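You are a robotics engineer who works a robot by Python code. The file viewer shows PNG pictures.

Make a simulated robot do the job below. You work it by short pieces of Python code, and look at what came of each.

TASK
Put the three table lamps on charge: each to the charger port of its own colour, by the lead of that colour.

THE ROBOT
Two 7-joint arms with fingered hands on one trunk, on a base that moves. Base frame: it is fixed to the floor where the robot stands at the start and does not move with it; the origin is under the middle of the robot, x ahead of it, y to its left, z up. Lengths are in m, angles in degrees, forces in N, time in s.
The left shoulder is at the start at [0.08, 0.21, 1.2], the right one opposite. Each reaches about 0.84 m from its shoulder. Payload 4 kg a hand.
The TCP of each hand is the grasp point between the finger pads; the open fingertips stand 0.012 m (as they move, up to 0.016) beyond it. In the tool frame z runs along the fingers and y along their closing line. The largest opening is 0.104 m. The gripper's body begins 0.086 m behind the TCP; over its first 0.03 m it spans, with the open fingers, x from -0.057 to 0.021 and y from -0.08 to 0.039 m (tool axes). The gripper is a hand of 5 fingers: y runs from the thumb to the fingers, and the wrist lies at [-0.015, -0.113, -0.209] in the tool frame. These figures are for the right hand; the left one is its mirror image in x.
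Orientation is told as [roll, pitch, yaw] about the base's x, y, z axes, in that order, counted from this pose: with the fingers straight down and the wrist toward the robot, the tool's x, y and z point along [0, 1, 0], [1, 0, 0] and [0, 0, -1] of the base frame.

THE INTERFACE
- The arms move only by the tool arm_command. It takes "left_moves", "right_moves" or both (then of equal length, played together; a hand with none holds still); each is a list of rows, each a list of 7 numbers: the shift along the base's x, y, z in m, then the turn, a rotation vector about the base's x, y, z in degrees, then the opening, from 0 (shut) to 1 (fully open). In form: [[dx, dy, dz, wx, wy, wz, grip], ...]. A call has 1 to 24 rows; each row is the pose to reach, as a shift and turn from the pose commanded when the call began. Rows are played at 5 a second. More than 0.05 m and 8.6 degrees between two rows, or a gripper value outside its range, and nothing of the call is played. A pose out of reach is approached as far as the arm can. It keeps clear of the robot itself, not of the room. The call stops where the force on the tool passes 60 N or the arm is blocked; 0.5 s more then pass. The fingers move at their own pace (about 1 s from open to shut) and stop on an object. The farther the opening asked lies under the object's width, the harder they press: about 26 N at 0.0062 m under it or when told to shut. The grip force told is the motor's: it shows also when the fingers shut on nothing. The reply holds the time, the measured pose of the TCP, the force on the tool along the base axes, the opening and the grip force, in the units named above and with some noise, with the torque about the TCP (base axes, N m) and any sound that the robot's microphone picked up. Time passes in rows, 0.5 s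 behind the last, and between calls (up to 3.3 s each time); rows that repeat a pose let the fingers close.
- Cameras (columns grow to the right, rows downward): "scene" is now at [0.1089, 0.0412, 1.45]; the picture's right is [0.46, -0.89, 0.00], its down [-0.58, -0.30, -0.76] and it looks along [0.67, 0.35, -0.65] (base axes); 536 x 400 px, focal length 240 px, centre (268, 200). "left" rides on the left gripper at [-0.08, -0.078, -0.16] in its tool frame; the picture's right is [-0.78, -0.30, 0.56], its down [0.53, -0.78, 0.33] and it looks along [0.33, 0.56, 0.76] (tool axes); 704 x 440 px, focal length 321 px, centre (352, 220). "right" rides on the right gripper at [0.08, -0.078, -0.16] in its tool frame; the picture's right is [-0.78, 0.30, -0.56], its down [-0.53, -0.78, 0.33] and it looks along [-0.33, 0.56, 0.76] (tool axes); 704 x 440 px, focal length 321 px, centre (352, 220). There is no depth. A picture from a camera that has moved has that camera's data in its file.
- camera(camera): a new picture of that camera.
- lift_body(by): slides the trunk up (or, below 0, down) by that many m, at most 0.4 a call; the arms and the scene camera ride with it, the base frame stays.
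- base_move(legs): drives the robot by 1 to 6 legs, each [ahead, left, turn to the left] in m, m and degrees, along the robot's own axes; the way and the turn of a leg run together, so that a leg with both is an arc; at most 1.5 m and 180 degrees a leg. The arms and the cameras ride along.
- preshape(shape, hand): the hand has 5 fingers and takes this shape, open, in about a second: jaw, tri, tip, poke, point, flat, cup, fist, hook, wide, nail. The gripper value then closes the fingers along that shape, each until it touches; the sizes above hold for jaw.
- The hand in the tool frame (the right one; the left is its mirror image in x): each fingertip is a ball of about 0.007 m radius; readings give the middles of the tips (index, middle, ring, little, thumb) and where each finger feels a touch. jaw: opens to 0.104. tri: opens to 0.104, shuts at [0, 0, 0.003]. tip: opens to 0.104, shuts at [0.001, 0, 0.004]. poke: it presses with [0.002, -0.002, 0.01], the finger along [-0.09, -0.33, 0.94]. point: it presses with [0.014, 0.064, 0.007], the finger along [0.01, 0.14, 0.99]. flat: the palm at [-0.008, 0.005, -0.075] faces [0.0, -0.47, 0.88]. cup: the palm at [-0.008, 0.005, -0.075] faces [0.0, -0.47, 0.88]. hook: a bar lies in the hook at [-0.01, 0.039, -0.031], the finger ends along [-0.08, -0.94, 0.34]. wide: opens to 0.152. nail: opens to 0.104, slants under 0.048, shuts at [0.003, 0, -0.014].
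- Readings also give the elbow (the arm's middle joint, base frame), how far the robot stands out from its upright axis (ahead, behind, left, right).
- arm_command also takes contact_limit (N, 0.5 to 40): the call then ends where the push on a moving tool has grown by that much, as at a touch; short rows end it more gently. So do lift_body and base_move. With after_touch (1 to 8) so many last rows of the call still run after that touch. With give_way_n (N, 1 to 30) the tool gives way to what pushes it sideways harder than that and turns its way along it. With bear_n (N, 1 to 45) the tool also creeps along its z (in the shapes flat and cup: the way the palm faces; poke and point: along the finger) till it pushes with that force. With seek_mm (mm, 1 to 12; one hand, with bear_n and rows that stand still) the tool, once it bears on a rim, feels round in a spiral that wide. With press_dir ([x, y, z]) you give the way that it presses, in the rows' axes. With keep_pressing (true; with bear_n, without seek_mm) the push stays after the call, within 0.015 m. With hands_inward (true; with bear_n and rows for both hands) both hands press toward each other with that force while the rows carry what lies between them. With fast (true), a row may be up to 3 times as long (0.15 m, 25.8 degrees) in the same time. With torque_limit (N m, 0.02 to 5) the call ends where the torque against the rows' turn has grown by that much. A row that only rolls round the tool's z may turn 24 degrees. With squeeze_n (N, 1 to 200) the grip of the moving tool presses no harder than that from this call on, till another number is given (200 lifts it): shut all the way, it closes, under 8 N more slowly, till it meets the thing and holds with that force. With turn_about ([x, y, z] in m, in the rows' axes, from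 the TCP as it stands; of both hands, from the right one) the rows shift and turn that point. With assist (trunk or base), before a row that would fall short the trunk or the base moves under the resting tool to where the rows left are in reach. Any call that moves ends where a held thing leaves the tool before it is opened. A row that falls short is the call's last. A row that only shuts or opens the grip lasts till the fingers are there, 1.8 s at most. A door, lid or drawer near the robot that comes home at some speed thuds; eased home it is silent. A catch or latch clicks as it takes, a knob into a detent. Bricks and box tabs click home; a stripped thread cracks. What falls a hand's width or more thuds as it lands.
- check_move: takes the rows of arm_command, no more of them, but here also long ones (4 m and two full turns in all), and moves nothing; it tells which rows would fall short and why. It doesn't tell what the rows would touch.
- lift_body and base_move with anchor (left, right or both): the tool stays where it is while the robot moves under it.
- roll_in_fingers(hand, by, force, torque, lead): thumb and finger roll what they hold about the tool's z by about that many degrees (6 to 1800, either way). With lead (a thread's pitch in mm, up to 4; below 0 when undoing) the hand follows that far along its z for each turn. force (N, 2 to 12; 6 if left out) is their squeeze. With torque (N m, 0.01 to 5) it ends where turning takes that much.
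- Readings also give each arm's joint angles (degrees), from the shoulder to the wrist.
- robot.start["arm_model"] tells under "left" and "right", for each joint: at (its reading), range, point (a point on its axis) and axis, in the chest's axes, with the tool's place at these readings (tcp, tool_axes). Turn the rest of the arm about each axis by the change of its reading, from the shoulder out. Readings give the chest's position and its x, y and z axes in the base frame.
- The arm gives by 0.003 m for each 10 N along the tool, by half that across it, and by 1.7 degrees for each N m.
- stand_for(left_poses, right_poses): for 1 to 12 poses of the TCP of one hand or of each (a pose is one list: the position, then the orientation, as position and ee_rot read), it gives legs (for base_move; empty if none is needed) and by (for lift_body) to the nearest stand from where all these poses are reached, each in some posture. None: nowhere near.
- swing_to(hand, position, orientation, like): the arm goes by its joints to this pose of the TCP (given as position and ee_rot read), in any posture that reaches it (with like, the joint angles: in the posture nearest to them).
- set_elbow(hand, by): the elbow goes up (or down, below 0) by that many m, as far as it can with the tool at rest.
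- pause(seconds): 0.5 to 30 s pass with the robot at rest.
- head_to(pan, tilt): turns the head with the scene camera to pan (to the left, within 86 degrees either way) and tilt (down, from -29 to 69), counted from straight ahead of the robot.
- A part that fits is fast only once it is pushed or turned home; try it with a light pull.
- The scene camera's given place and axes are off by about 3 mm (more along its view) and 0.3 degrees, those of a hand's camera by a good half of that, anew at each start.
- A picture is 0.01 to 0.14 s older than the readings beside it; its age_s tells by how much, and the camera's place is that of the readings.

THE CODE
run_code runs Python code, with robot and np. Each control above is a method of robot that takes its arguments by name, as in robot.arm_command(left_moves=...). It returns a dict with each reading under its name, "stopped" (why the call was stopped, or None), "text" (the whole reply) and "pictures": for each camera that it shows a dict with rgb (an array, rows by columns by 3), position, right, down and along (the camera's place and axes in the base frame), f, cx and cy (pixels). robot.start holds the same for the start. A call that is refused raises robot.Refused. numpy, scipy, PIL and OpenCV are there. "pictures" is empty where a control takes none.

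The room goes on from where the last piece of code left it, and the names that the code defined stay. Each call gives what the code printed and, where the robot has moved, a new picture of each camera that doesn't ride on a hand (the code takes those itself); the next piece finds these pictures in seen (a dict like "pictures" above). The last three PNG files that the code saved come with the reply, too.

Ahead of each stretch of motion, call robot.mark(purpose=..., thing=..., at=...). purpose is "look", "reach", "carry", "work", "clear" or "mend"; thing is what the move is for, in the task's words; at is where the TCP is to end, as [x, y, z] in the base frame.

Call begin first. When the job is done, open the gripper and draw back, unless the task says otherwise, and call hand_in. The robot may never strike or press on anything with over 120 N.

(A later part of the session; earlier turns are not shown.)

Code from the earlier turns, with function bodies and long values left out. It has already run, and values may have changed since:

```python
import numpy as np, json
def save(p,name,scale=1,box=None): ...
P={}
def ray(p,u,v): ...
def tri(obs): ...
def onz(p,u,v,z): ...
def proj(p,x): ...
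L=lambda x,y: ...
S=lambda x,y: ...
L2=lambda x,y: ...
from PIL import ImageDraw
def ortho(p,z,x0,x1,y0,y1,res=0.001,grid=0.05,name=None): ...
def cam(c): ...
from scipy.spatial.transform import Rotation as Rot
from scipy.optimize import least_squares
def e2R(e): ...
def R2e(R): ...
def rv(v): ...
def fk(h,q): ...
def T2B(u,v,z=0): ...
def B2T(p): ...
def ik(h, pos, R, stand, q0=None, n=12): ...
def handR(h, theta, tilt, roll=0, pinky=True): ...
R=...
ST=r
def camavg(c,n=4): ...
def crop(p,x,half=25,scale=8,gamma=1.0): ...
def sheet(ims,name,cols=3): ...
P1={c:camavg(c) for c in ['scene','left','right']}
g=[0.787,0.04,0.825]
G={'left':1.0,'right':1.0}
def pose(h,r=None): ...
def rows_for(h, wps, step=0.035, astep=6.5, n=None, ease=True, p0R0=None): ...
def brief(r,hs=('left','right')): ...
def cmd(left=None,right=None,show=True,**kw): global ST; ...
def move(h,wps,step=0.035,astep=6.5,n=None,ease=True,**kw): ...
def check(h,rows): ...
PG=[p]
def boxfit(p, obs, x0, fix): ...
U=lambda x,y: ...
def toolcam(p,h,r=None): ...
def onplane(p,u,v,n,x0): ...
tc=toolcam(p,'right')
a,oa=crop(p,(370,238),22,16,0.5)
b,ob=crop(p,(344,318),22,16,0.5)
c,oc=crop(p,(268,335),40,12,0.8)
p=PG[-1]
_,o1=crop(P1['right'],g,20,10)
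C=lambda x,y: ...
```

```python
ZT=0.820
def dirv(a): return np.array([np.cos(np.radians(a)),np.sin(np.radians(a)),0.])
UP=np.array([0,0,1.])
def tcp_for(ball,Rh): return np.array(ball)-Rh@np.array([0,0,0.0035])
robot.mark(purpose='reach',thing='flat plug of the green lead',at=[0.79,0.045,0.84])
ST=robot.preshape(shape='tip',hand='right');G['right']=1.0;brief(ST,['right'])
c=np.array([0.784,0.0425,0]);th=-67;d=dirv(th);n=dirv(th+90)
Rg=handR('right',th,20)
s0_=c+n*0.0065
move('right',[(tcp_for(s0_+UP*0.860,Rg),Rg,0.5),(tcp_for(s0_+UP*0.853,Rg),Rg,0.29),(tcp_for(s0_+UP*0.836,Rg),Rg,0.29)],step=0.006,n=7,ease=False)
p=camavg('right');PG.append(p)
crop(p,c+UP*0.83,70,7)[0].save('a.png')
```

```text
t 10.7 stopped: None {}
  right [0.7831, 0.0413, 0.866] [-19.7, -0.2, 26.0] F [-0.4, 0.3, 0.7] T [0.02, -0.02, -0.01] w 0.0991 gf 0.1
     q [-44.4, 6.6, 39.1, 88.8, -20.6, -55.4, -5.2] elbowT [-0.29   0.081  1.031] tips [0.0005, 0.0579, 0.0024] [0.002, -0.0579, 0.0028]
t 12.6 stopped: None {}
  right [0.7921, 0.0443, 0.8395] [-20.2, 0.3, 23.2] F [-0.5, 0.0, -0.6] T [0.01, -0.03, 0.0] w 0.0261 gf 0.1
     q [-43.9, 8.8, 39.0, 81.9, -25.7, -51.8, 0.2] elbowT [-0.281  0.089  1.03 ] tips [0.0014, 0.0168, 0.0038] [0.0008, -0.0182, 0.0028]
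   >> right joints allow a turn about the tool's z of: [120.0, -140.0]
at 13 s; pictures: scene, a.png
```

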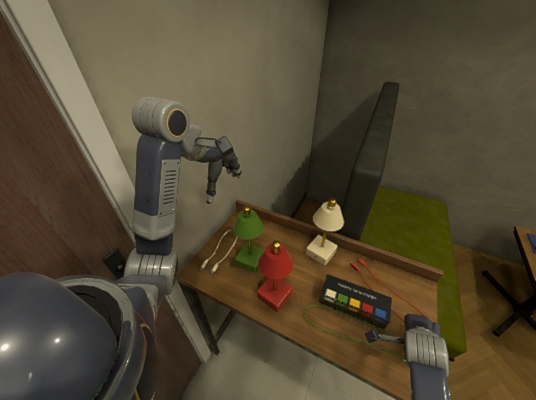

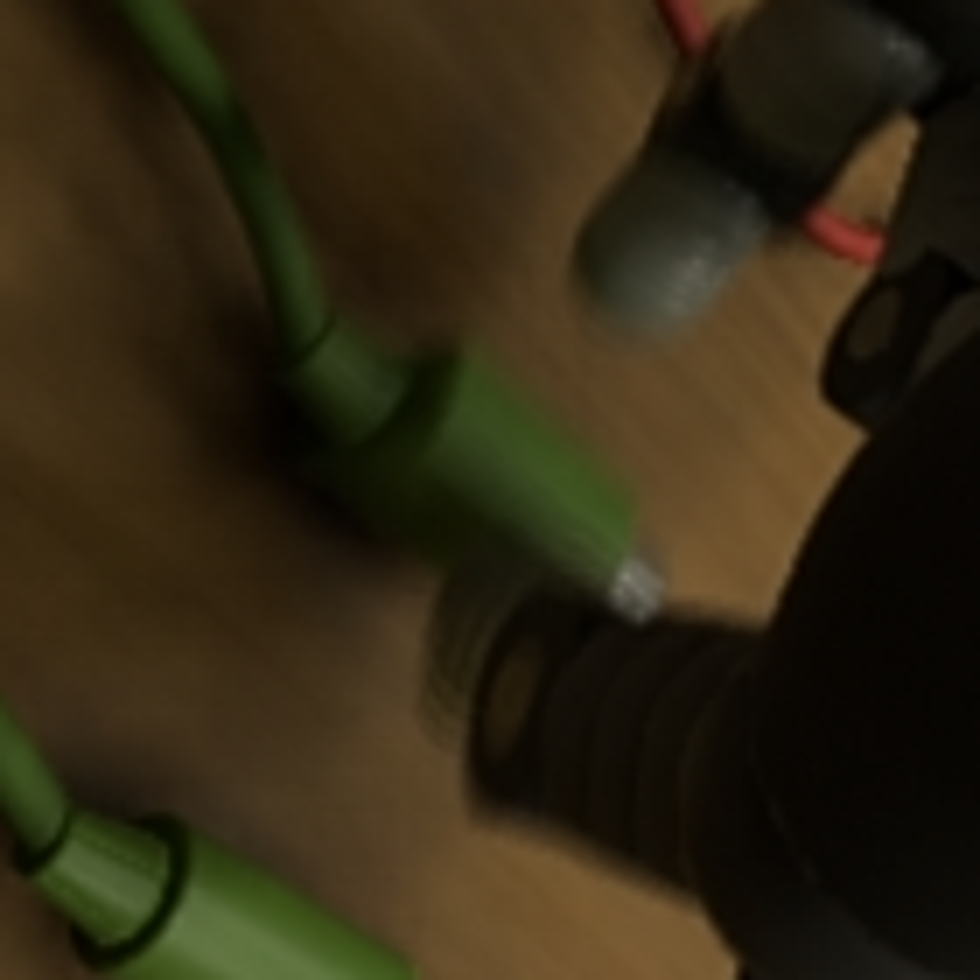

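```python
r=robot.camera(camera='right');print(r.keys());print(r['text'])
p=camavg('right');PG.append(p)
crop(p,c+UP*0.83,70,7,0.7)[0].save('a.png')
```

```text
dict_keys(['stopped', 'text', 'taken', 'pictures'])
taken
at 13 s; pictures: a.png
```

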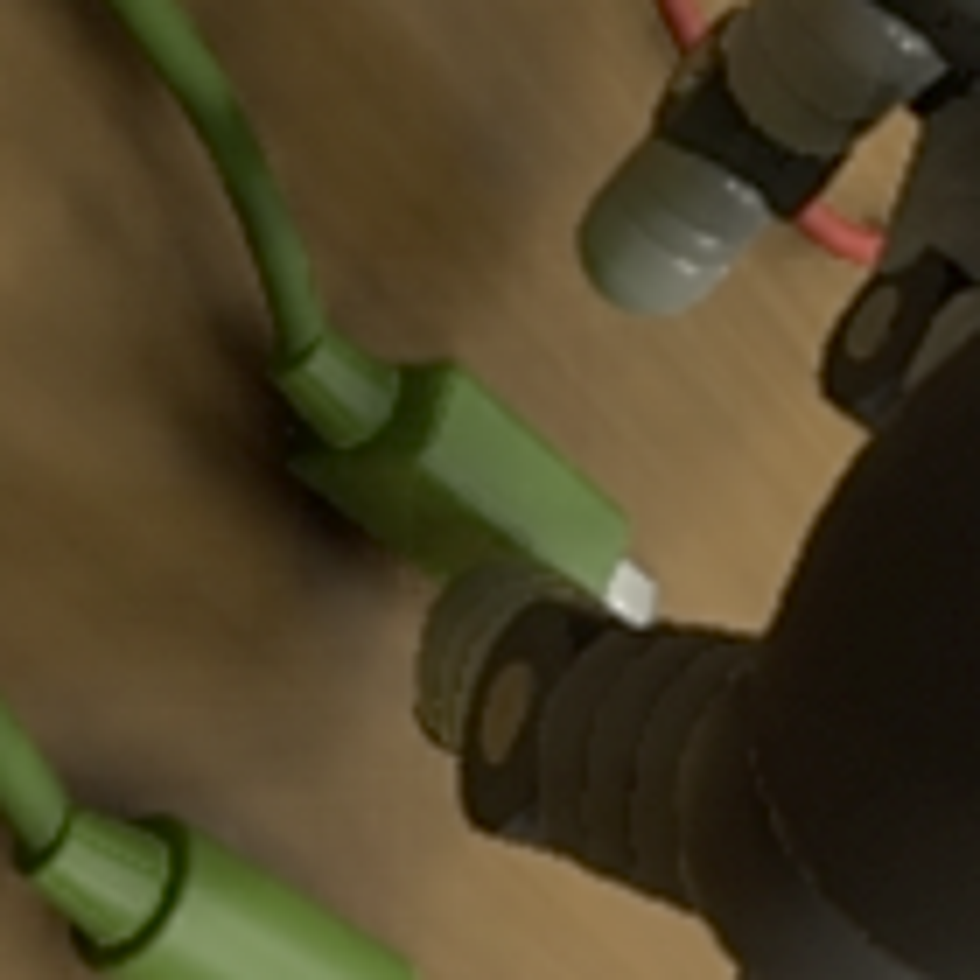

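```python
ps=[cam('right') for _ in range(2)]
sheet([crop(q,c+UP*0.83,45,7,0.7)[0] for q in ps],'a.png')
print([q['position'] for q in ps])
```

```text
[array([0.6683, 0.1339, 0.9626]), array([0.6683, 0.1339, 0.9626])]
at 13 s; pictures: a.png
```

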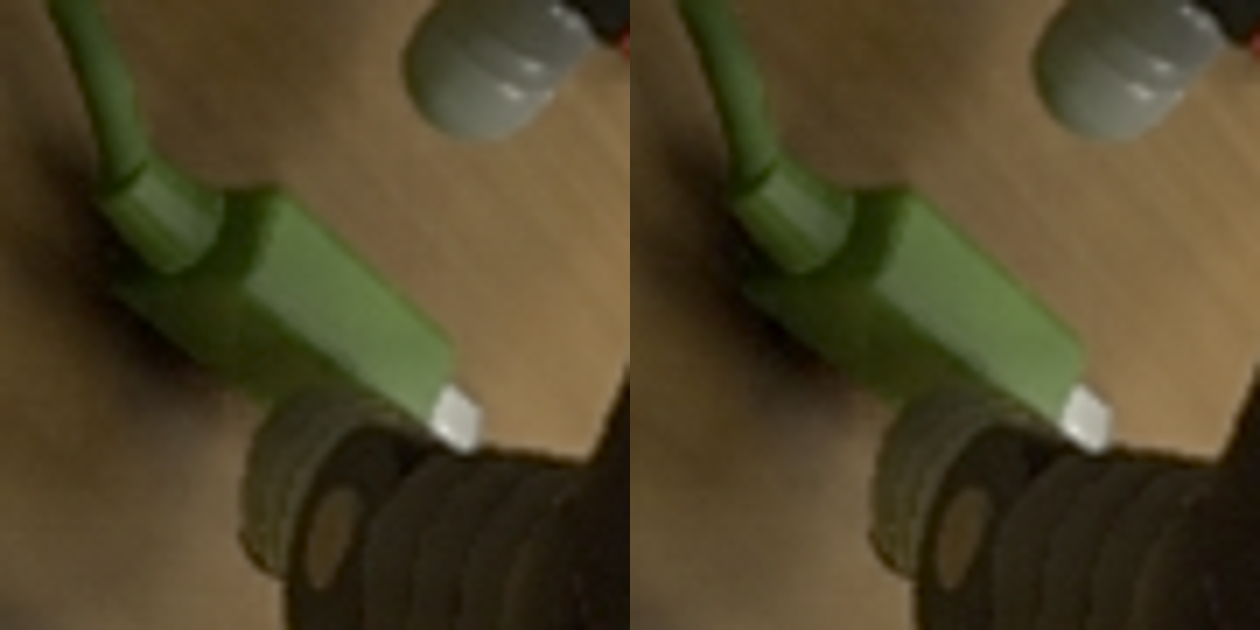

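```python
def rel(h,shifts,grip=None,**kw):
    gs=grip if isinstance(grip,(list,tuple)) else [G[h] if grip is None else grip]*len(shifts)
    return cmd(**{h:[list(s)+[0,0,0,g_] for s,g_ in zip(shifts,gs)]},**kw)
robot.mark(purpose='work',thing='flat plug of the green lead',at=[0.805,0.05,0.84])
rel('right',[n*0.016*k/5 for k in range(1,6)])
p=cam('right')
crop(p,c+UP*0.83+n*0.012,60,7,0.7)[0].save('a.png')
```

```text
t 14.3 stopped: None {}
  right [0.8055, 0.0505, 0.841] [-20.1, 0.3, 23.2] F [0.4, -0.4, -0.1] T [0.02, 0.0, 0.03] w 0.0281 gf 0.0
     q [-44.9, 12.9, 43.2, 78.6, -27.2, -50.4, -2.8] elbowT [-0.268  0.107  1.032] tips [0.0011, 0.0217, 0.0039] [0.0002, -0.0235, 0.0033]
   >> right_touch: [-, -, -, -, [0.0019, -0.0175, 0.0082]]
   >> right joints allow a turn about the tool's z of: [110.0, -130.0]
at 14 s; pictures: scene, a.png
```

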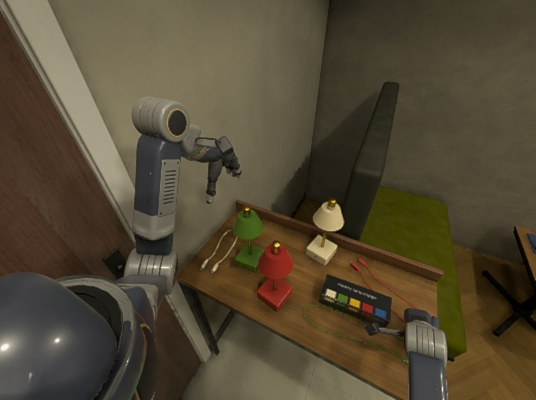

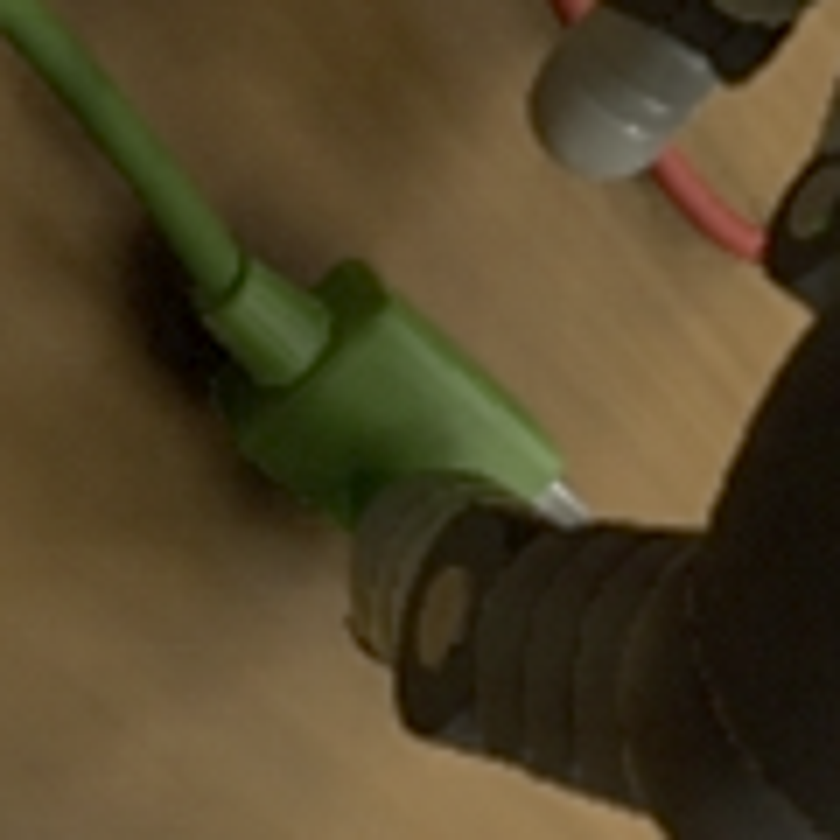

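```python
rel('right',[n*0.010*k/4-UP*0.001*k/4 for k in range(1,5)])
p=cam('right')
crop(p,c+UP*0.83+n*0.016,70,7,0.7)[0].save('a.png')
save(p,'r.png',1.5)
```

```text
t 15.6 stopped: None {}
  right [0.8144, 0.0549, 0.8391] [-20.2, 0.4, 23.2] F [-0.5, -0.5, 1.7] T [-0.03, 0.0, 0.0] w 0.0321 gf 0.0
     q [-43.4, 15.1, 43.2, 76.3, -28.1, -49.6, -3.9] elbowT [-0.259  0.112  1.037] tips [0.0011, 0.0217, 0.0039] [-0.0014, -0.0238, 0.0014]
   >> right_touch: [-, -, -, -, [0.0006, -0.0235, 0.0085]]
   >> right joints allow a turn about the tool's z of: [100.0, -120.0]
at 16 s; pictures: scene, a.png, r.png
```

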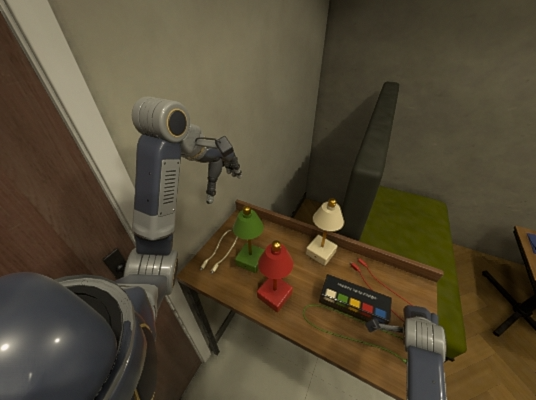

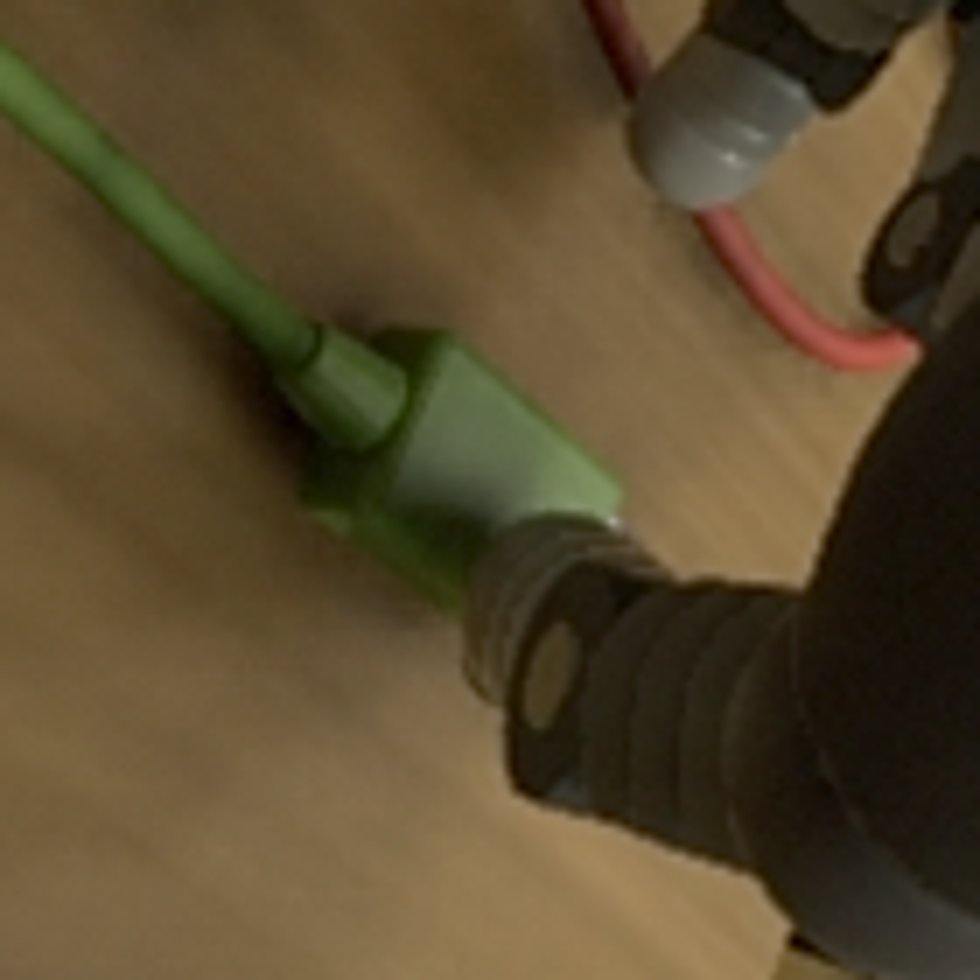

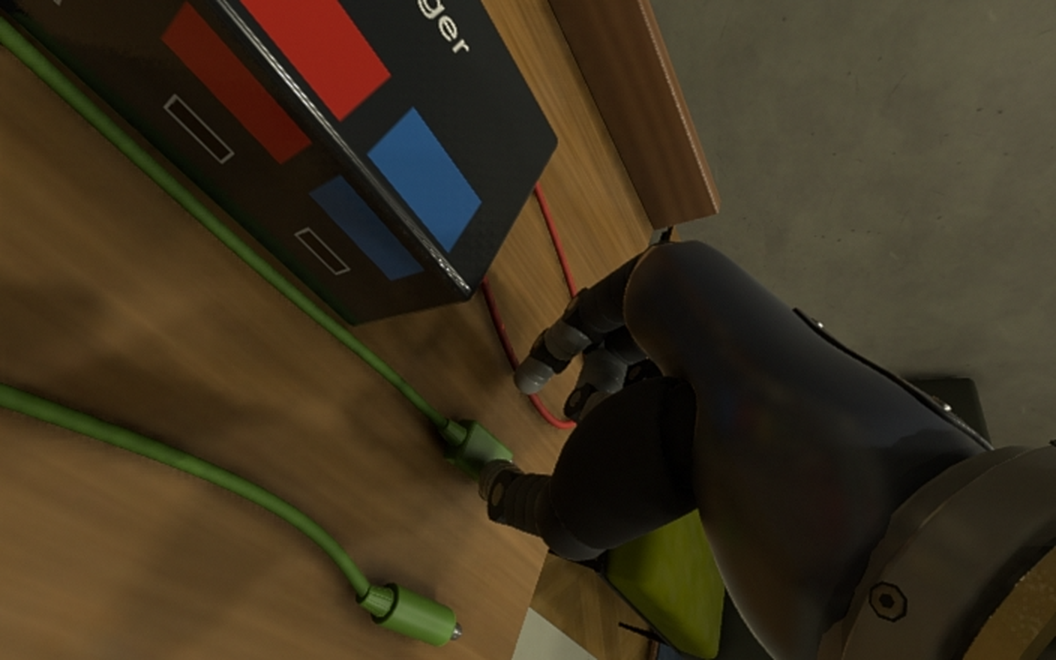

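```python
t,Rt=pose('right');tb=t+Rt@np.array(ST['right_fingertips'][4]);print('thumb',tb, 'table~',tb[2]-0.0075-0.009)
_,o=crop(p,c+UP*0.83+n*0.016,70,7)
U=lambda x,y:(o[0]+x/7,o[1]+y/7)
def flatobs(U,**k):
    m={'rbr':(-1,-1,0),'rtr':(-1,-1,1),'rtl':(-1,1,1),'rbl':(-1,1,0),'ftl':(1,1,1),'ftr':(1,-1,1),'fbr':(1,-1,0),'fbl':(1,1,0)}
    return [((lambda q,a=m[nm]:(a[0]*q['L']/2,a[1]*q['W']/2,a[2]*q['H'])),U(*xy)) for nm,xy in k.items()]
q,res=boxfit(p,flatobs(U,rbr=(298,507),rtr=(368,510),rtl=(446,330),rbl=(375,330),ftl=(628,492)),dict(x=.795,y=.046,z=.8205,yaw=-67,L=.0266,W=.015,H=.009),['z','L','W','H']);print(q,res)
cp=np.array([q['x'],q['y'],0])
print('offset of plug from TCP along n, d',(cp-t)@n,(cp-t)@d)
b=(cp-t)@n
rel('right',[UP*0.003,n*b*0.35+UP*0.004,n*b*0.75+UP*0.004,n*b+UP*0.002,n*b+UP*0.0])
p=cam('right')
crop(p,c+UP*0.83+n*0.012,70,7,0.7)[0].save('a.png')
```

```text
thumb [0.79322782 0.04387016 0.8384357 ] table~ 0.8219357014798613
{'x': 0.8004, 'y': 0.0464, 'z': 0.8205, 'yaw': -67.1994, 'L': 0.0266, 'W': 0.015, 'H': 0.009} [ 0.1 -1.   1.2 -0.9 -0.1  1.1 -0.8  1.2 -0.8 -0.3]
offset of plug from TCP along n, d -0.016208282540493005 0.0023540554554959073
t 17.6 stopped: None {}
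  right [0.7985, 0.048, 0.8392] [-20.2, 0.3, 23.2] F [-0.2, 0.0, -0.8] T [0.01, 0.01, 0.0] w 0.0283 gf 0.1
     q [-45.6, 11.1, 42.6, 79.9, -26.7, -50.8, -1.6] elbowT [-0.276  0.101  1.031] tips [0.0011, 0.0217, 0.0039] [0.0016, -0.0234, 0.0028]
   >> right joints allow a turn about the tool's z of: [110.0, -130.0]
at 18 s; pictures: scene, a.png
```

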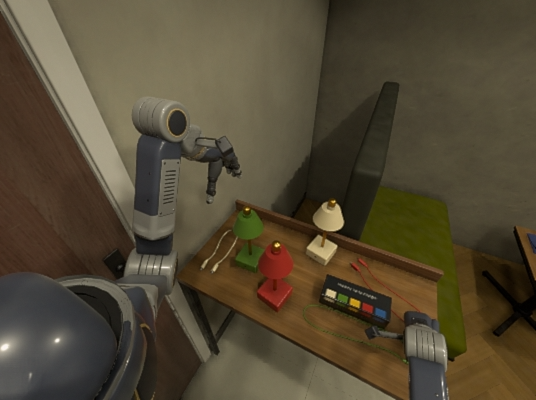

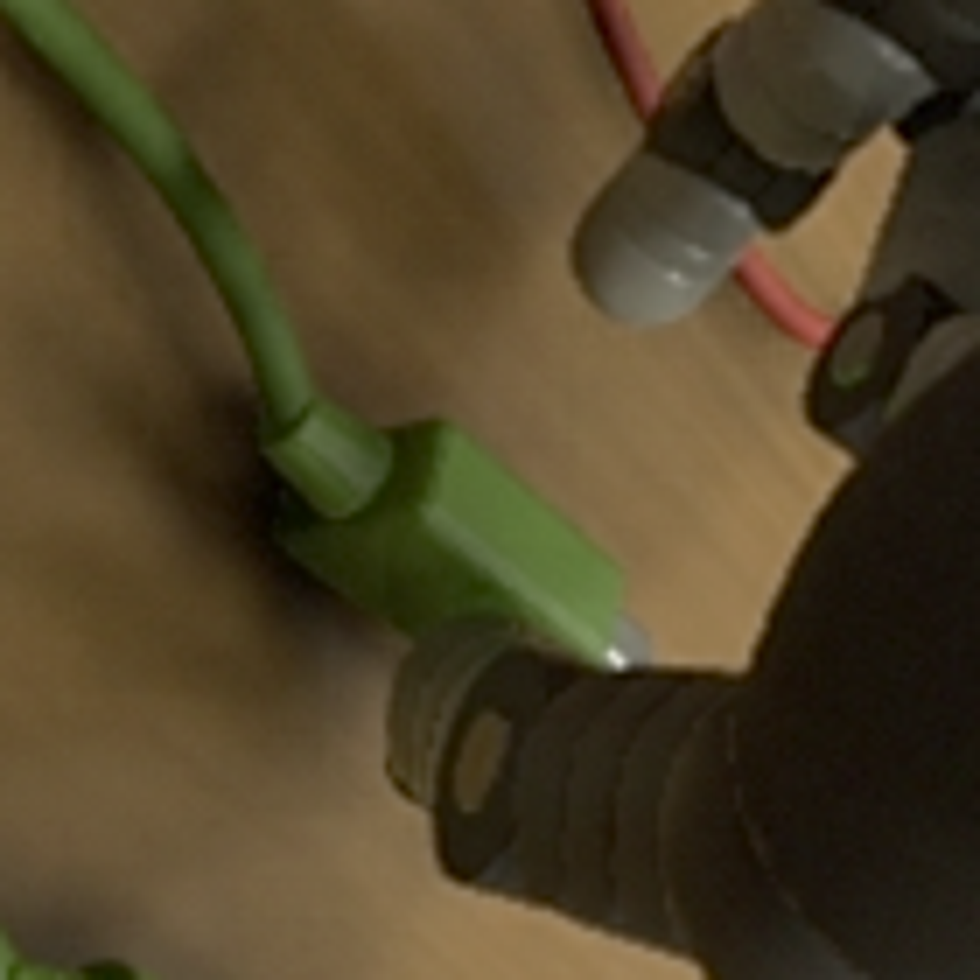

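```python
ZT=0.822
p=cam('right')
im,o=crop(p,c+UP*0.83+n*0.006,45,11,0.7);im.save('a.png');print(o)
```

```text
(282, 250)
at 18 s; pictures: a.png
```

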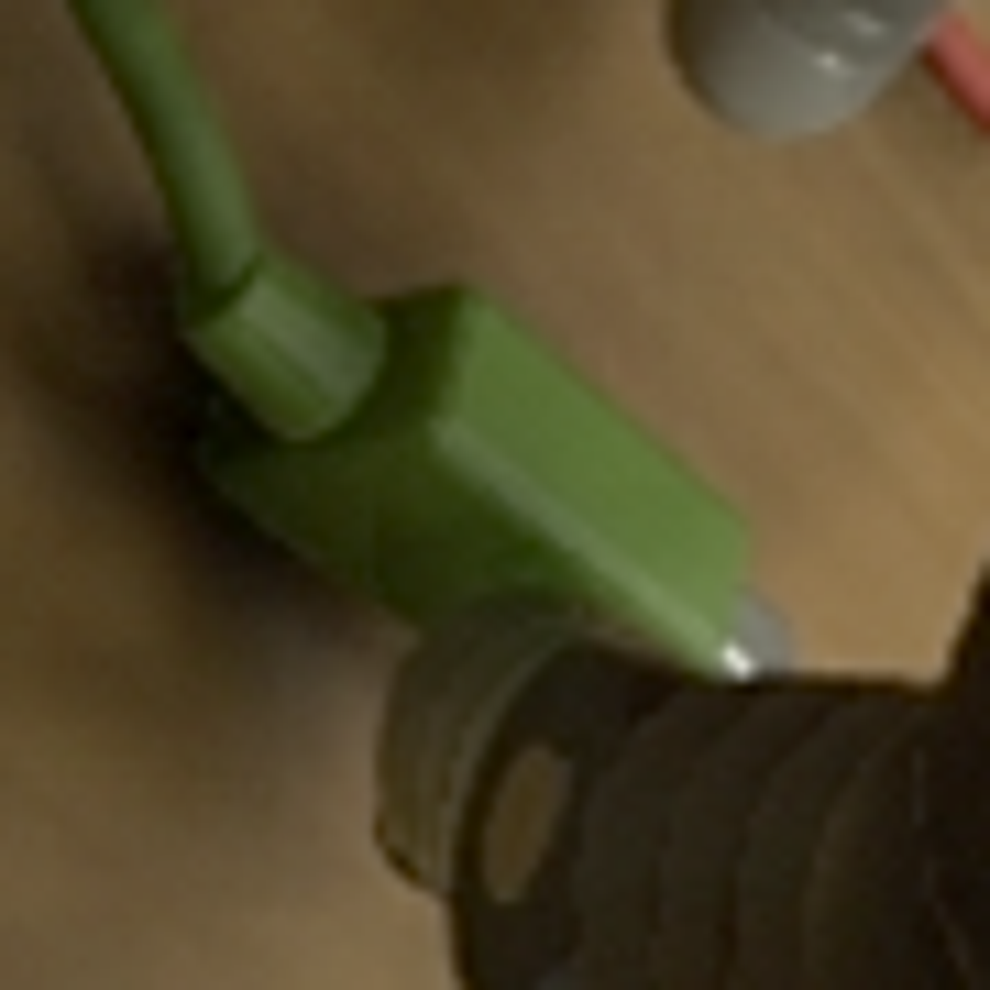

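```python
PL,PW,PH,ML,MW,MH=0.026,0.0146,0.0088,0.0084,0.012,0.0045
def plugR(yaw,pitch,roll): return rv([0,0,yaw])@rv([0,-pitch,0])@rv([roll,0,0])
def plugpts():
    m={}
    for a,x in(('r',-1),('f',1)):
        for b,z in(('t',1),('b',-1)):
            for c_,y in(('l',1),('r',-1)):
                m[a+b+c_]=np.array([x*PL/2,y*PW/2,z*PH/2])
                if a=='f': m['m'+b+c_]=np.array([PL/2+ML,y*MW/2,z*MH/2]);m['s'+b+c_]=np.array([PL/2,y*MW/2,z*MH/2])
    m['boot']=np.array([-PL/2-0.009,0,0])
    return m
PP=plugpts()
def plugfit(obs,x0,ang0,table=None,prior=None):
    # obs: (pic,name,(u,v))
    def f(x):
        Rp=plugR(*x[3:]);r=[proj(p_,x[:3]+Rp@PP[nm])-np.array(uv) for p_,nm,uv in obs]
        if table is not None:
            r.append([(min((x[:3]+Rp@PP[k])[2] for k in PP if k[0] in 'rf')-table)*1e4,x[4]*0.5])
        if prior is not None: r.append(prior(x,Rp))
        return np.concatenate(r)
    o=least_squares(f,np.r_[x0,ang0],x_scale=[1e-3]*3+[1]*3)
    return o.x[:3],o.x[3:],o.fun.round(1)
def drawplug(im,o,sc,p_,x,ang):
    d_=ImageDraw.Draw(im);Rp=plugR(*ang);f=lambda k:tuple((proj(p_,x+Rp@PP[k])-o)*sc)
    for a in 'rfms':
        for e in(('tl','tr'),('tr','br'),('br','bl'),('bl','tl')): d_.line([f(a+e[0]),f(a+e[1])],fill=(255,0,255))
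    for e in('tl','tr','br','bl'): d_.line([f('r'+e),f('f'+e)],fill=(255,0,255));d_.line([f('s'+e),f('m'+e)],fill=(255,0,255))
    return im
U=lambda x,y:(o[0]+x/11,o[1]+y/11)
# standing: roll +90 puts the flat-frame left side on top
x,ang,res=plugfit([(p,'rtr',U(195,478)),(p,'rtl',U(438,425)),(p,'rbl',U(470,283)),(p,'fbl',U(757,530)),(p,'ftl',U(718,678))],c+UP*0.83,[-67,0,80],ZT)
print(x,ang,res,(x-c)@n,(x-c)@d)
drawplug(im,o,11,p,x,ang).save('a.png')
```

```text
[0.78825179 0.0448738  0.83032686] [-68.43260767   1.32184143  78.64531948] [ 1.8 -0.  -0.6  0.3 -0.1 -0.1 -1.3  0.2 -0.1 -0.3  0.1  0.7] 0.004841311000899951 -0.0005237882102202595
at 18 s; pictures: a.png
```

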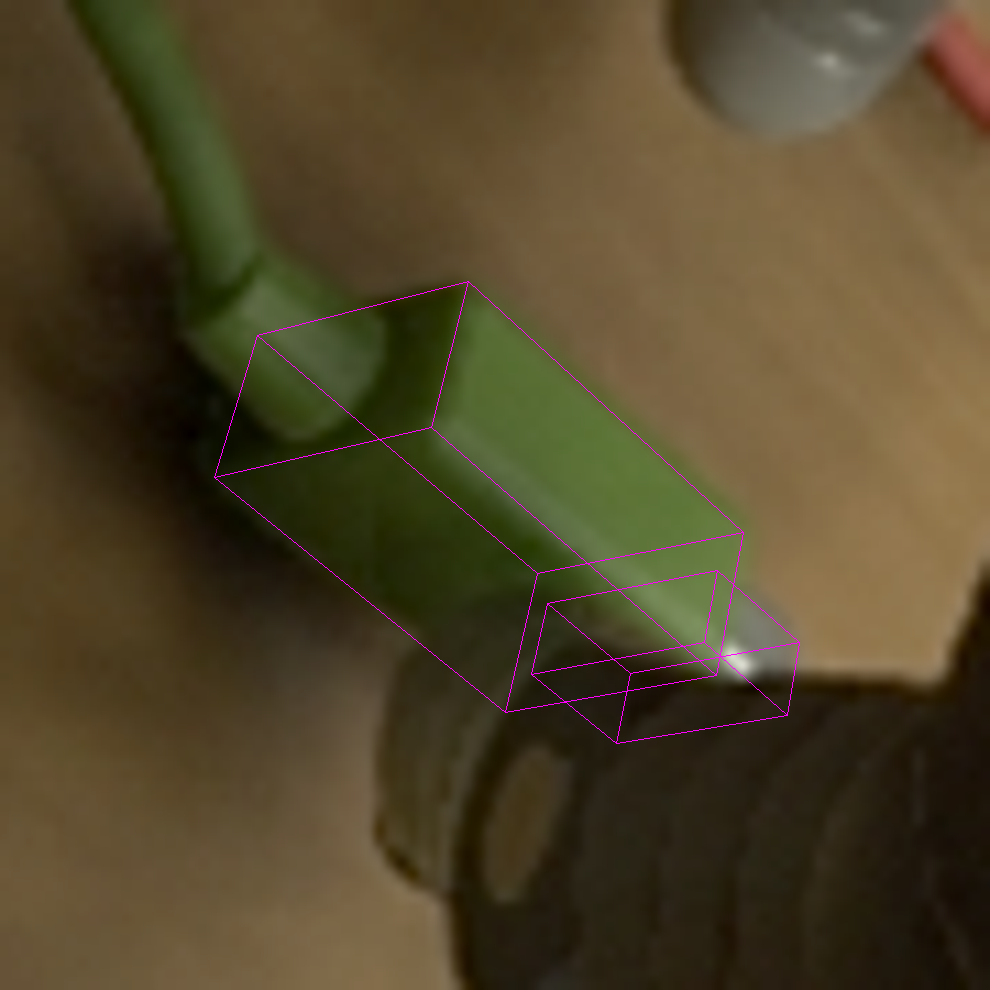

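```python
def gfor(D): return (D-0.015)/0.104
def by_index(Ib,Rh,D,h='right'):
    return np.array(Ib)-Rh@np.array([0.0011*(1 if h=='right' else -1),D/2-0.0008,0.0039])
def by_thumb(Tb,Rh,D,h='right'):
    return np.array(Tb)-Rh@np.array([0.0011*(1 if h=='right' else -1),-D/2-0.0008,0.0030])
def rows_exact(h,poses):
    p0,Ra=pose(h)
    return [list(np.array(p_)-p0)+list(np.degrees(Rot.from_matrix(R_@Ra.T).as_rotvec()))+[g_] for p_,R_,g_ in poses]
th=-68;d=dirv(th);n=dirv(th+90)
cu=np.array([x[0],x[1],ZT])-n*0.0015-d*0.003
D=0.026
def ip(a,hh,roll,D=D):
    Rh=handR('right',th,20,roll);return (by_index(cu+n*a/1000+UP*hh/1000,Rh,D),Rh,gfor(D))
seq=[ip(25,29,0,0.034),ip(12,32,0),ip(-4,32,-2),ip(-13,27,-4),ip(-13,19,-4),ip(-9,17.5,-3),ip(-4,17.5,0),ip(2,17.5,5),ip(8,17.2,10),ip(14,17,14),ip(19,16.8,17),ip(23,16.8,18)]
robot.mark(purpose='mend',thing='flat plug of the green lead',at=list(map(float,seq[-1][0])))
cmd(right=rows_exact('right',seq))
p=cam('right')
im,o=crop(p,cu+UP*0.008+n*0.012,50,10,0.7);im.save('a.png');print(o)
```

```text
t 20.4 stopped: None {}
  right [0.7955, 0.0537, 0.8386] [-20.2, -18.2, 21.8] F [-0.3, 0.4, 0.8] T [-0.01, 0.01, -0.02] w 0.0089 gf 0.1
     q [-51.8, -2.2, 37.0, 81.4, -46.0, -34.2, 35.6] elbowT [-0.322  0.046  1.029] tips [0.0011, 0.0131, 0.005] [0.0003, -0.0131, 0.0027]
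   >> right_touch: [[0.0032, 0.0114, 0.0096], -, -, -, -]
   >> right joints allow a turn about the tool's z of: [150.0, 0.0]
(285, 234)
at 20 s; pictures: scene, a.png
```

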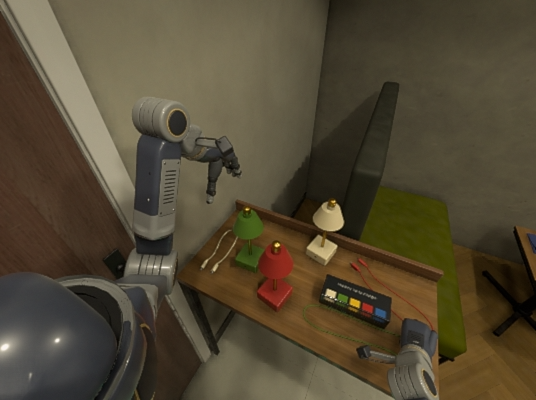

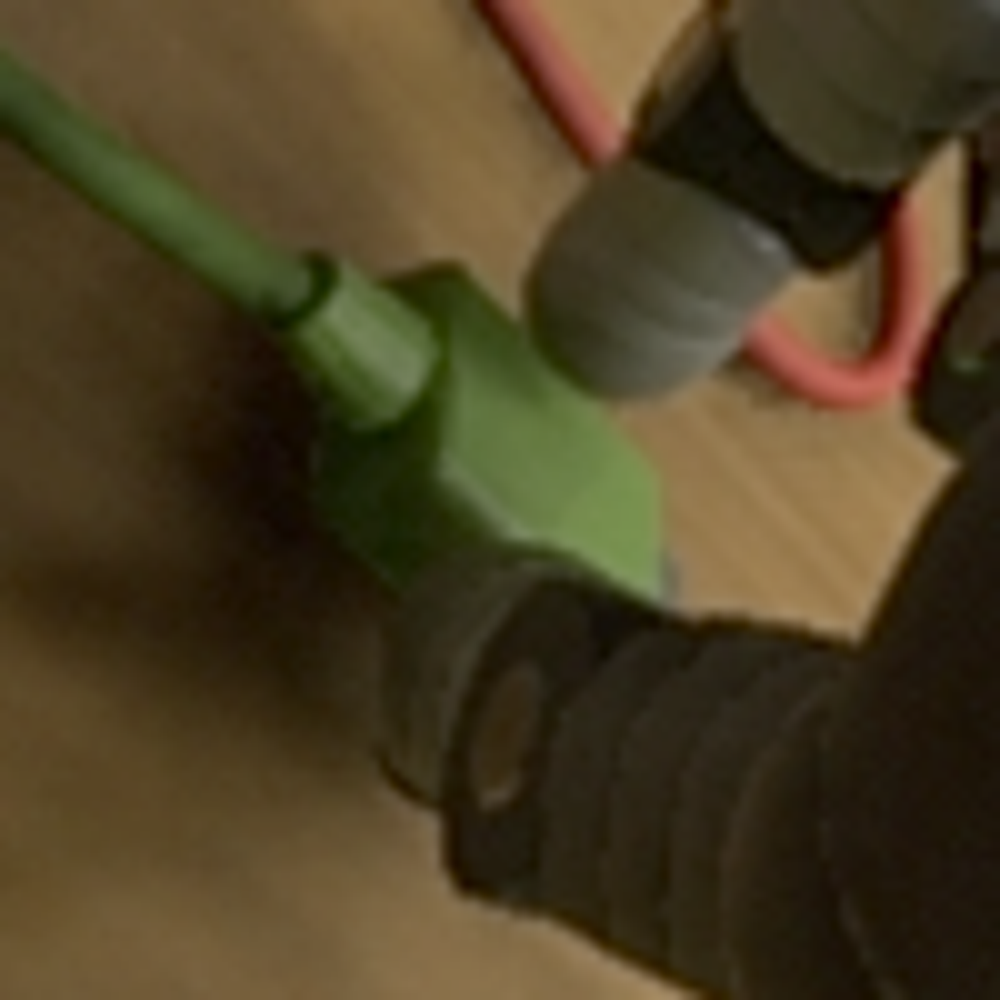

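```python
CORR={'right':np.array([-0.0017,-0.0010,0.0]),'left':np.zeros(3),'scene':np.zeros(3)}
def fix(p_,c_):
    q=dict(p_);q['position']=np.array(p_['position'])+CORR[c_][0]*np.array(p_['right'])+CORR[c_][1]*np.array(p_['down'])+CORR[c_][2]*np.array(p_['along']);return q
pf=fix(p,'right')
U=lambda x,y:(o[0]+x/10,o[1]+y/10)
x,ang,res=plugfit([(pf,'rbr',U(305,505)),(pf,'rtr',U(436,470)),(pf,'rtl',U(460,258)),(pf,'ftl',U(662,485))],cu+n*0.016,[-67,0,0],ZT)
print(x,ang,res,(x-cu)@n,(x-cu)@d)
def balls(h,r=None):
    r=r or ST;t,Rt=pose(h,r);return t+Rt@np.array(r[h+'_fingertips'][0]),t+Rt@np.array(r[h+'_fingertips'][4])
for b in balls('right'): print('ball rel plug (d,n,h)',((b-x)@d*1000).round(1),((b-x)@n*1000).round(1),((b[2]-ZT)*1000).round(1),(proj(pf,b)-o)*10)
drawplug(im,o,10,pf,x,ang).save('a.png')
```

```text
[0.80048418 0.05206288 0.82695535] [-67.82655731  -2.02540118   0.77131615] [ 0.3 -0.1 -0.5 -0.5 -0.5  0.9  0.7 -0.2  0.  -1. ] 0.015534746970283567 0.0009167350383002243
ball rel plug (d,n,h) -2.6 10.0 15.9 [628.0866187  289.63919447]
ball rel plug (d,n,h) -2.8 -15.6 10.0 [522.84816234 669.08569393]
at 20 s; pictures: a.png
```

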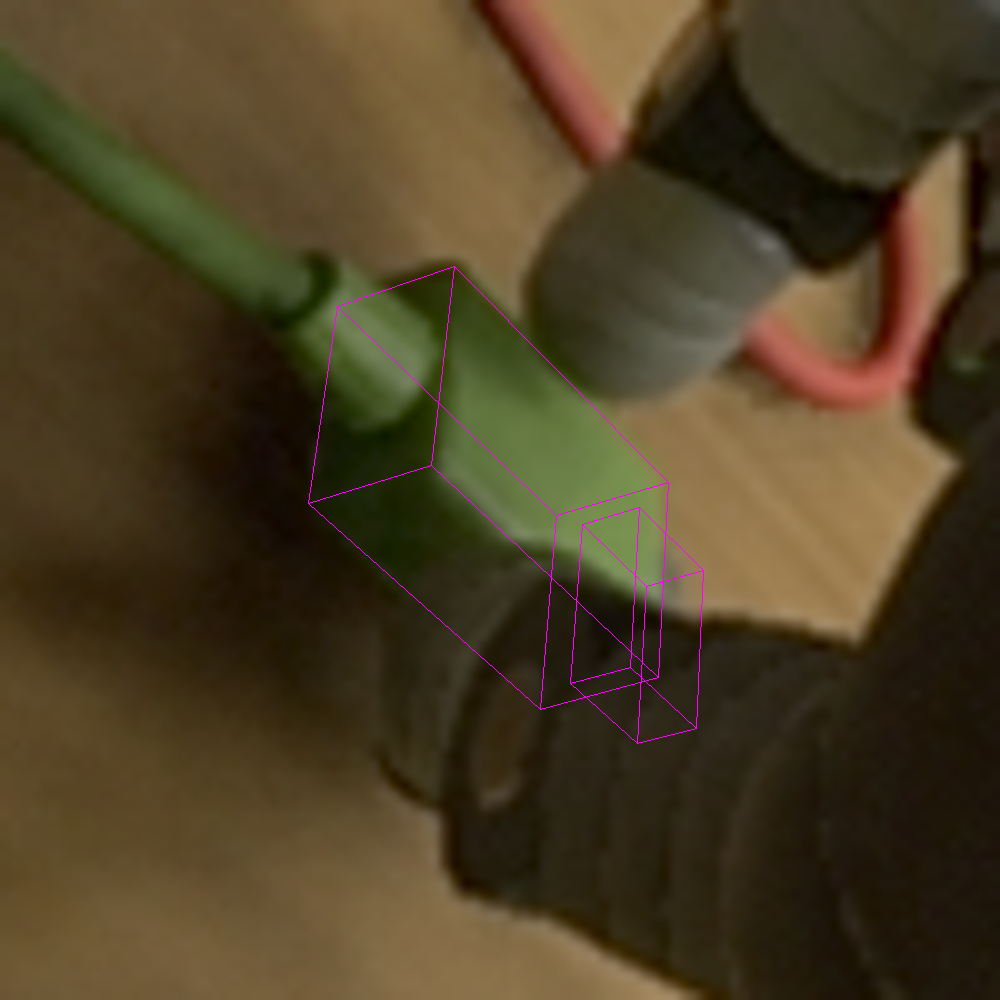

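```python
xp=np.array([x[0],x[1],ZT])-d*0.0027
def tp(a,hh,roll,D,g_=None):
    Rh=handR('right',th,20,roll)
    return (xp+n*a/1000+UP*hh/1000-Rh@np.array([0.0005,-D/2,0.0028]),Rh,gfor(D) if g_ is None else g_)
seq=[tp(-14.6,8.8,16,0.026),tp(-14.2,8.0,12.5,0.026),tp(-14.6,7.6,8.5,0.0293),tp(-14.6,7.2,4.5,0.0293),tp(-14.6,6.8,2.5,0.0293),tp(-14.6,6.6,2.5,0.0293)]
robot.mark(purpose='reach',thing='flat plug of the green lead',at=list(map(float,seq[-1][0])))
cmd(right=rows_exact('right',seq))
p=cam('right')
im,o=crop(p,xp+UP*0.005,50,10,0.7);im.save('a.png');print(o)
for b in balls('right'): print('ball rel plug (d,n,h)',((b-x)@d*1000).round(1),((b-x)@n*1000).round(1),((b[2]-ZT)*1000).round(1))
```

```text
t 22.0 stopped: None {}
  right [0.7994, 0.055, 0.8325] [-19.7, -2.4, 22.2] F [0.1, 1.4, 3.2] T [0.04, 0.07, 0.0] w 0.0132 gf 0.1
     q [-45.3, 9.8, 40.4, 78.8, -28.8, -47.7, 4.4] elbowT [-0.28   0.093  1.03 ] tips [0.0001, 0.0145, 0.0038] [-0.0002, -0.0139, 0.0036]
   >> right_touch: [[0.0021, 0.0087, 0.007], -, -, -, [0.0031, -0.0173, 0.0108]]
   >> right joints allow a turn about the tool's z of: [110.0, -140.0]
(286, 232)
ball rel plug (d,n,h) -2.0 14.7 7.5
ball rel plug (d,n,h) -1.7 -13.6 6.6
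at 22 s; pictures: scene, a.png
```

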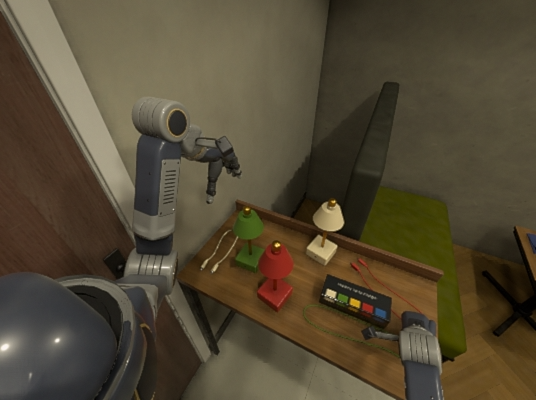

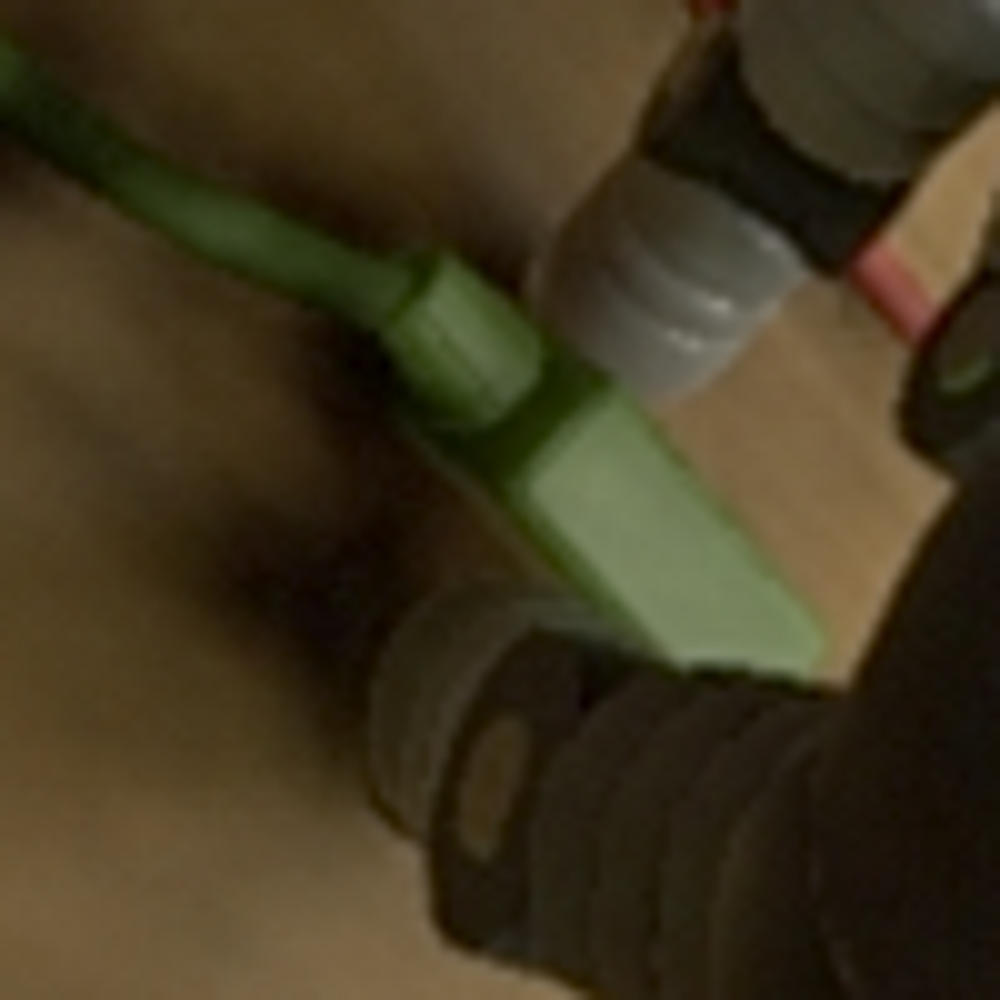

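```python
p=cam('right');pf=fix(p,'right')
im,o=crop(p,xp+UP*0.005,50,10,0.55)
U=lambda x,y:(o[0]+x/10,o[1]+y/10)
x2,ang2,res=plugfit([(pf,'rbr',U(522,484)),(pf,'rtr',U(610,383)),(pf,'ftr',U(830,645)),(pf,'rbl',U(398,405))],xp+UP*0.008,[-67,0,-60],ZT)
print(x2,ang2,res,(x2-x)@n,(x2-x)@d)
im.save('b.png')
drawplug(im,o,10,pf,x2,ang2).save('a.png')
t,Rt=pose('right')
for tc_ in (ST['right_touch'][0],ST['right_touch'][4]):
    b=t+Rt@np.array(tc_);print('touch',((b-x)@d*1000).round(1),((b-x)@n*1000).round(1),((b[2]-ZT)*1000).round(1))
for k in('rtl','rtr','rbr','rbl'):
    b=x2+plugR(*ang2)@PP[k];print(k,((b-x)@n*1000).round(1),((b[2]-ZT)*1000).round(1))
```

```text
[0.80203173 0.05118185 0.830526  ] [-7.55453080e+01 -4.51778662e-02 -6.08359397e+01] [-0.8  0.5  0.9 -0.6  0.4  0.1 -0.4  0.  -0.  -0. ] 0.001104829934170002 0.0013965991047716977
touch -2.8 9.1 3.6
touch -2.3 -16.7 -1.4
rtl 10.1 4.3
rtr 3.1 17.1
rbr -4.5 12.8
rbl 2.5 0.0
at 22 s; pictures: b.png, a.png
```

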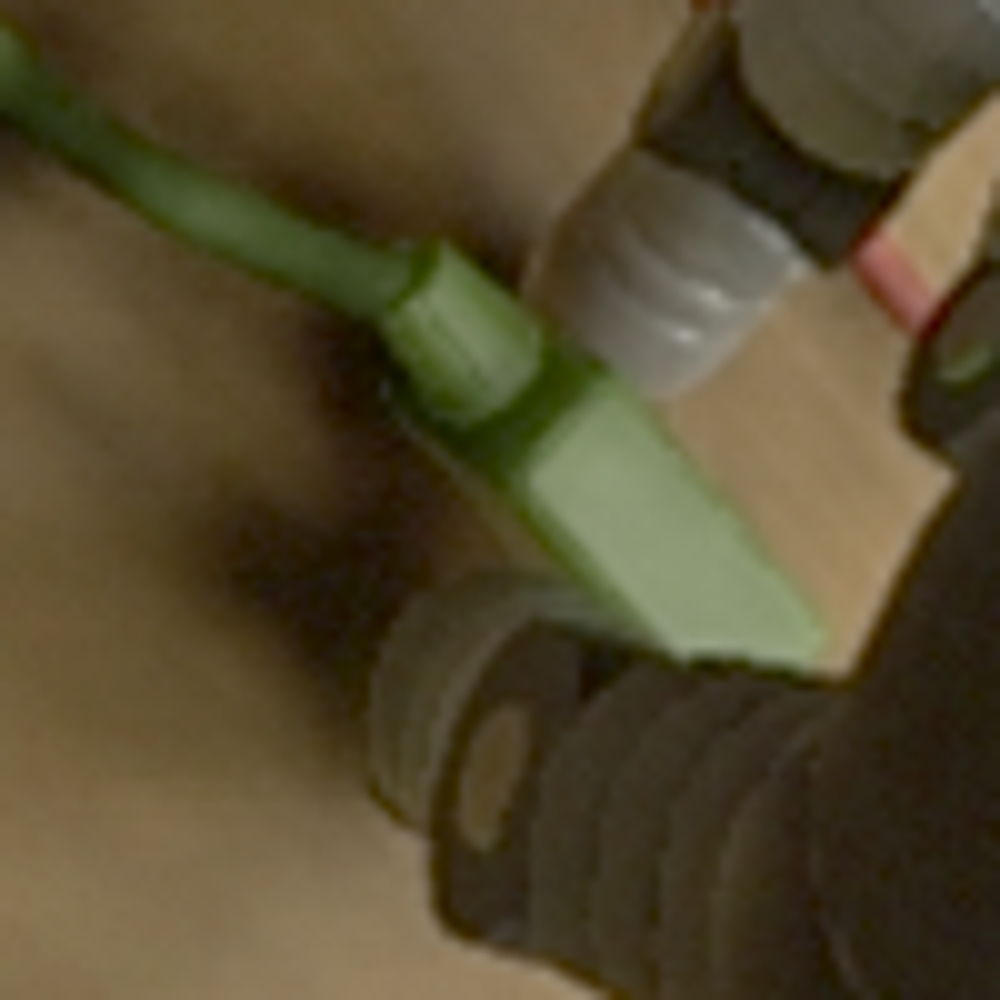

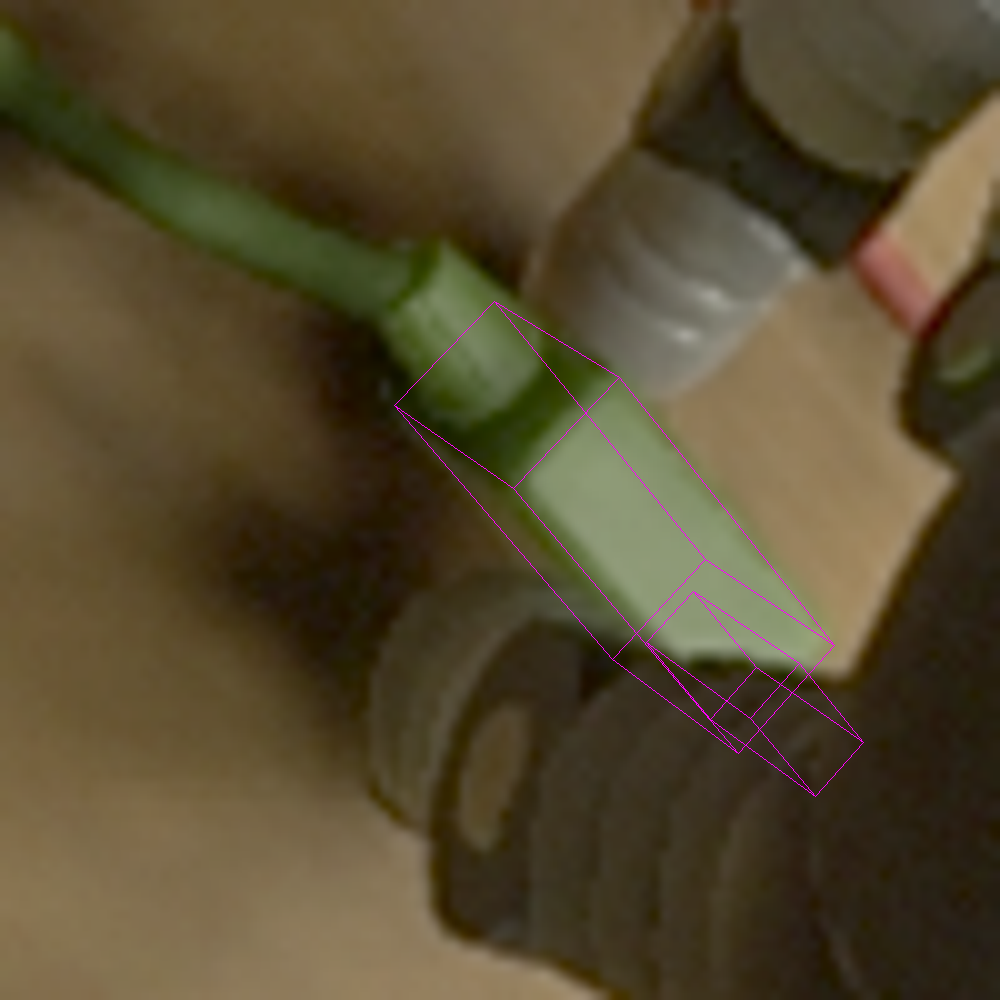

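```python
def tp(a,hh,roll,D,g_=None):
    Rh=handR('right',th,20,roll)
    return (xp+n*a/1000+UP*hh/1000-Rh@np.array([0.0005,-D/2,0.0028]),Rh,gfor(D) if g_ is None else g_)
D=0.0293
seq=[tp(-15,7.8,4.5,D),tp(-16.3,8.0,7.5,D),tp(-17.8,8.0,10.5,D),tp(-19.2,8.0,13,D),tp(-20,8.0,15,D),tp(-20,8.0,15,D)]
robot.mark(purpose='mend',thing='flat plug of the green lead',at=list(map(float,seq[-1][0])))
cmd(right=rows_exact('right',seq))
for b in balls('right'): print('ball rel plug (d,n,h)',((b-x)@d*1000).round(1),((b-x)@n*1000).round(1),((b[2]-ZT)*1000).round(1))
p=cam('right')
im,o=crop(p,xp+UP*0.005-n*0.004,50,10,0.55);im.save('a.png');print(o)
```

```text
t 23.5 stopped: None {}
  right [0.7936, 0.0523, 0.8369] [-20.1, -15.0, 21.8] F [0.4, -0.2, 1.9] T [-0.02, 0.04, -0.01] w 0.0129 gf 0.0
     q [-50.7, -0.8, 37.3, 81.9, -40.5, -36.7, 28.4] elbowT [-0.32   0.052  1.028] tips [0.0, 0.0148, 0.0039] [-0.0008, -0.0146, 0.0021]
   >> right_touch: [-, -, -, -, [0.0027, -0.0184, 0.0115]]
   >> right joints allow a turn about the tool's z of: [150.0, -10.0]
ball rel plug (d,n,h) -1.4 8.9 15.2
ball rel plug (d,n,h) -1.4 -20.0 9.5
(281, 230)
at 24 s; pictures: scene, a.png
```

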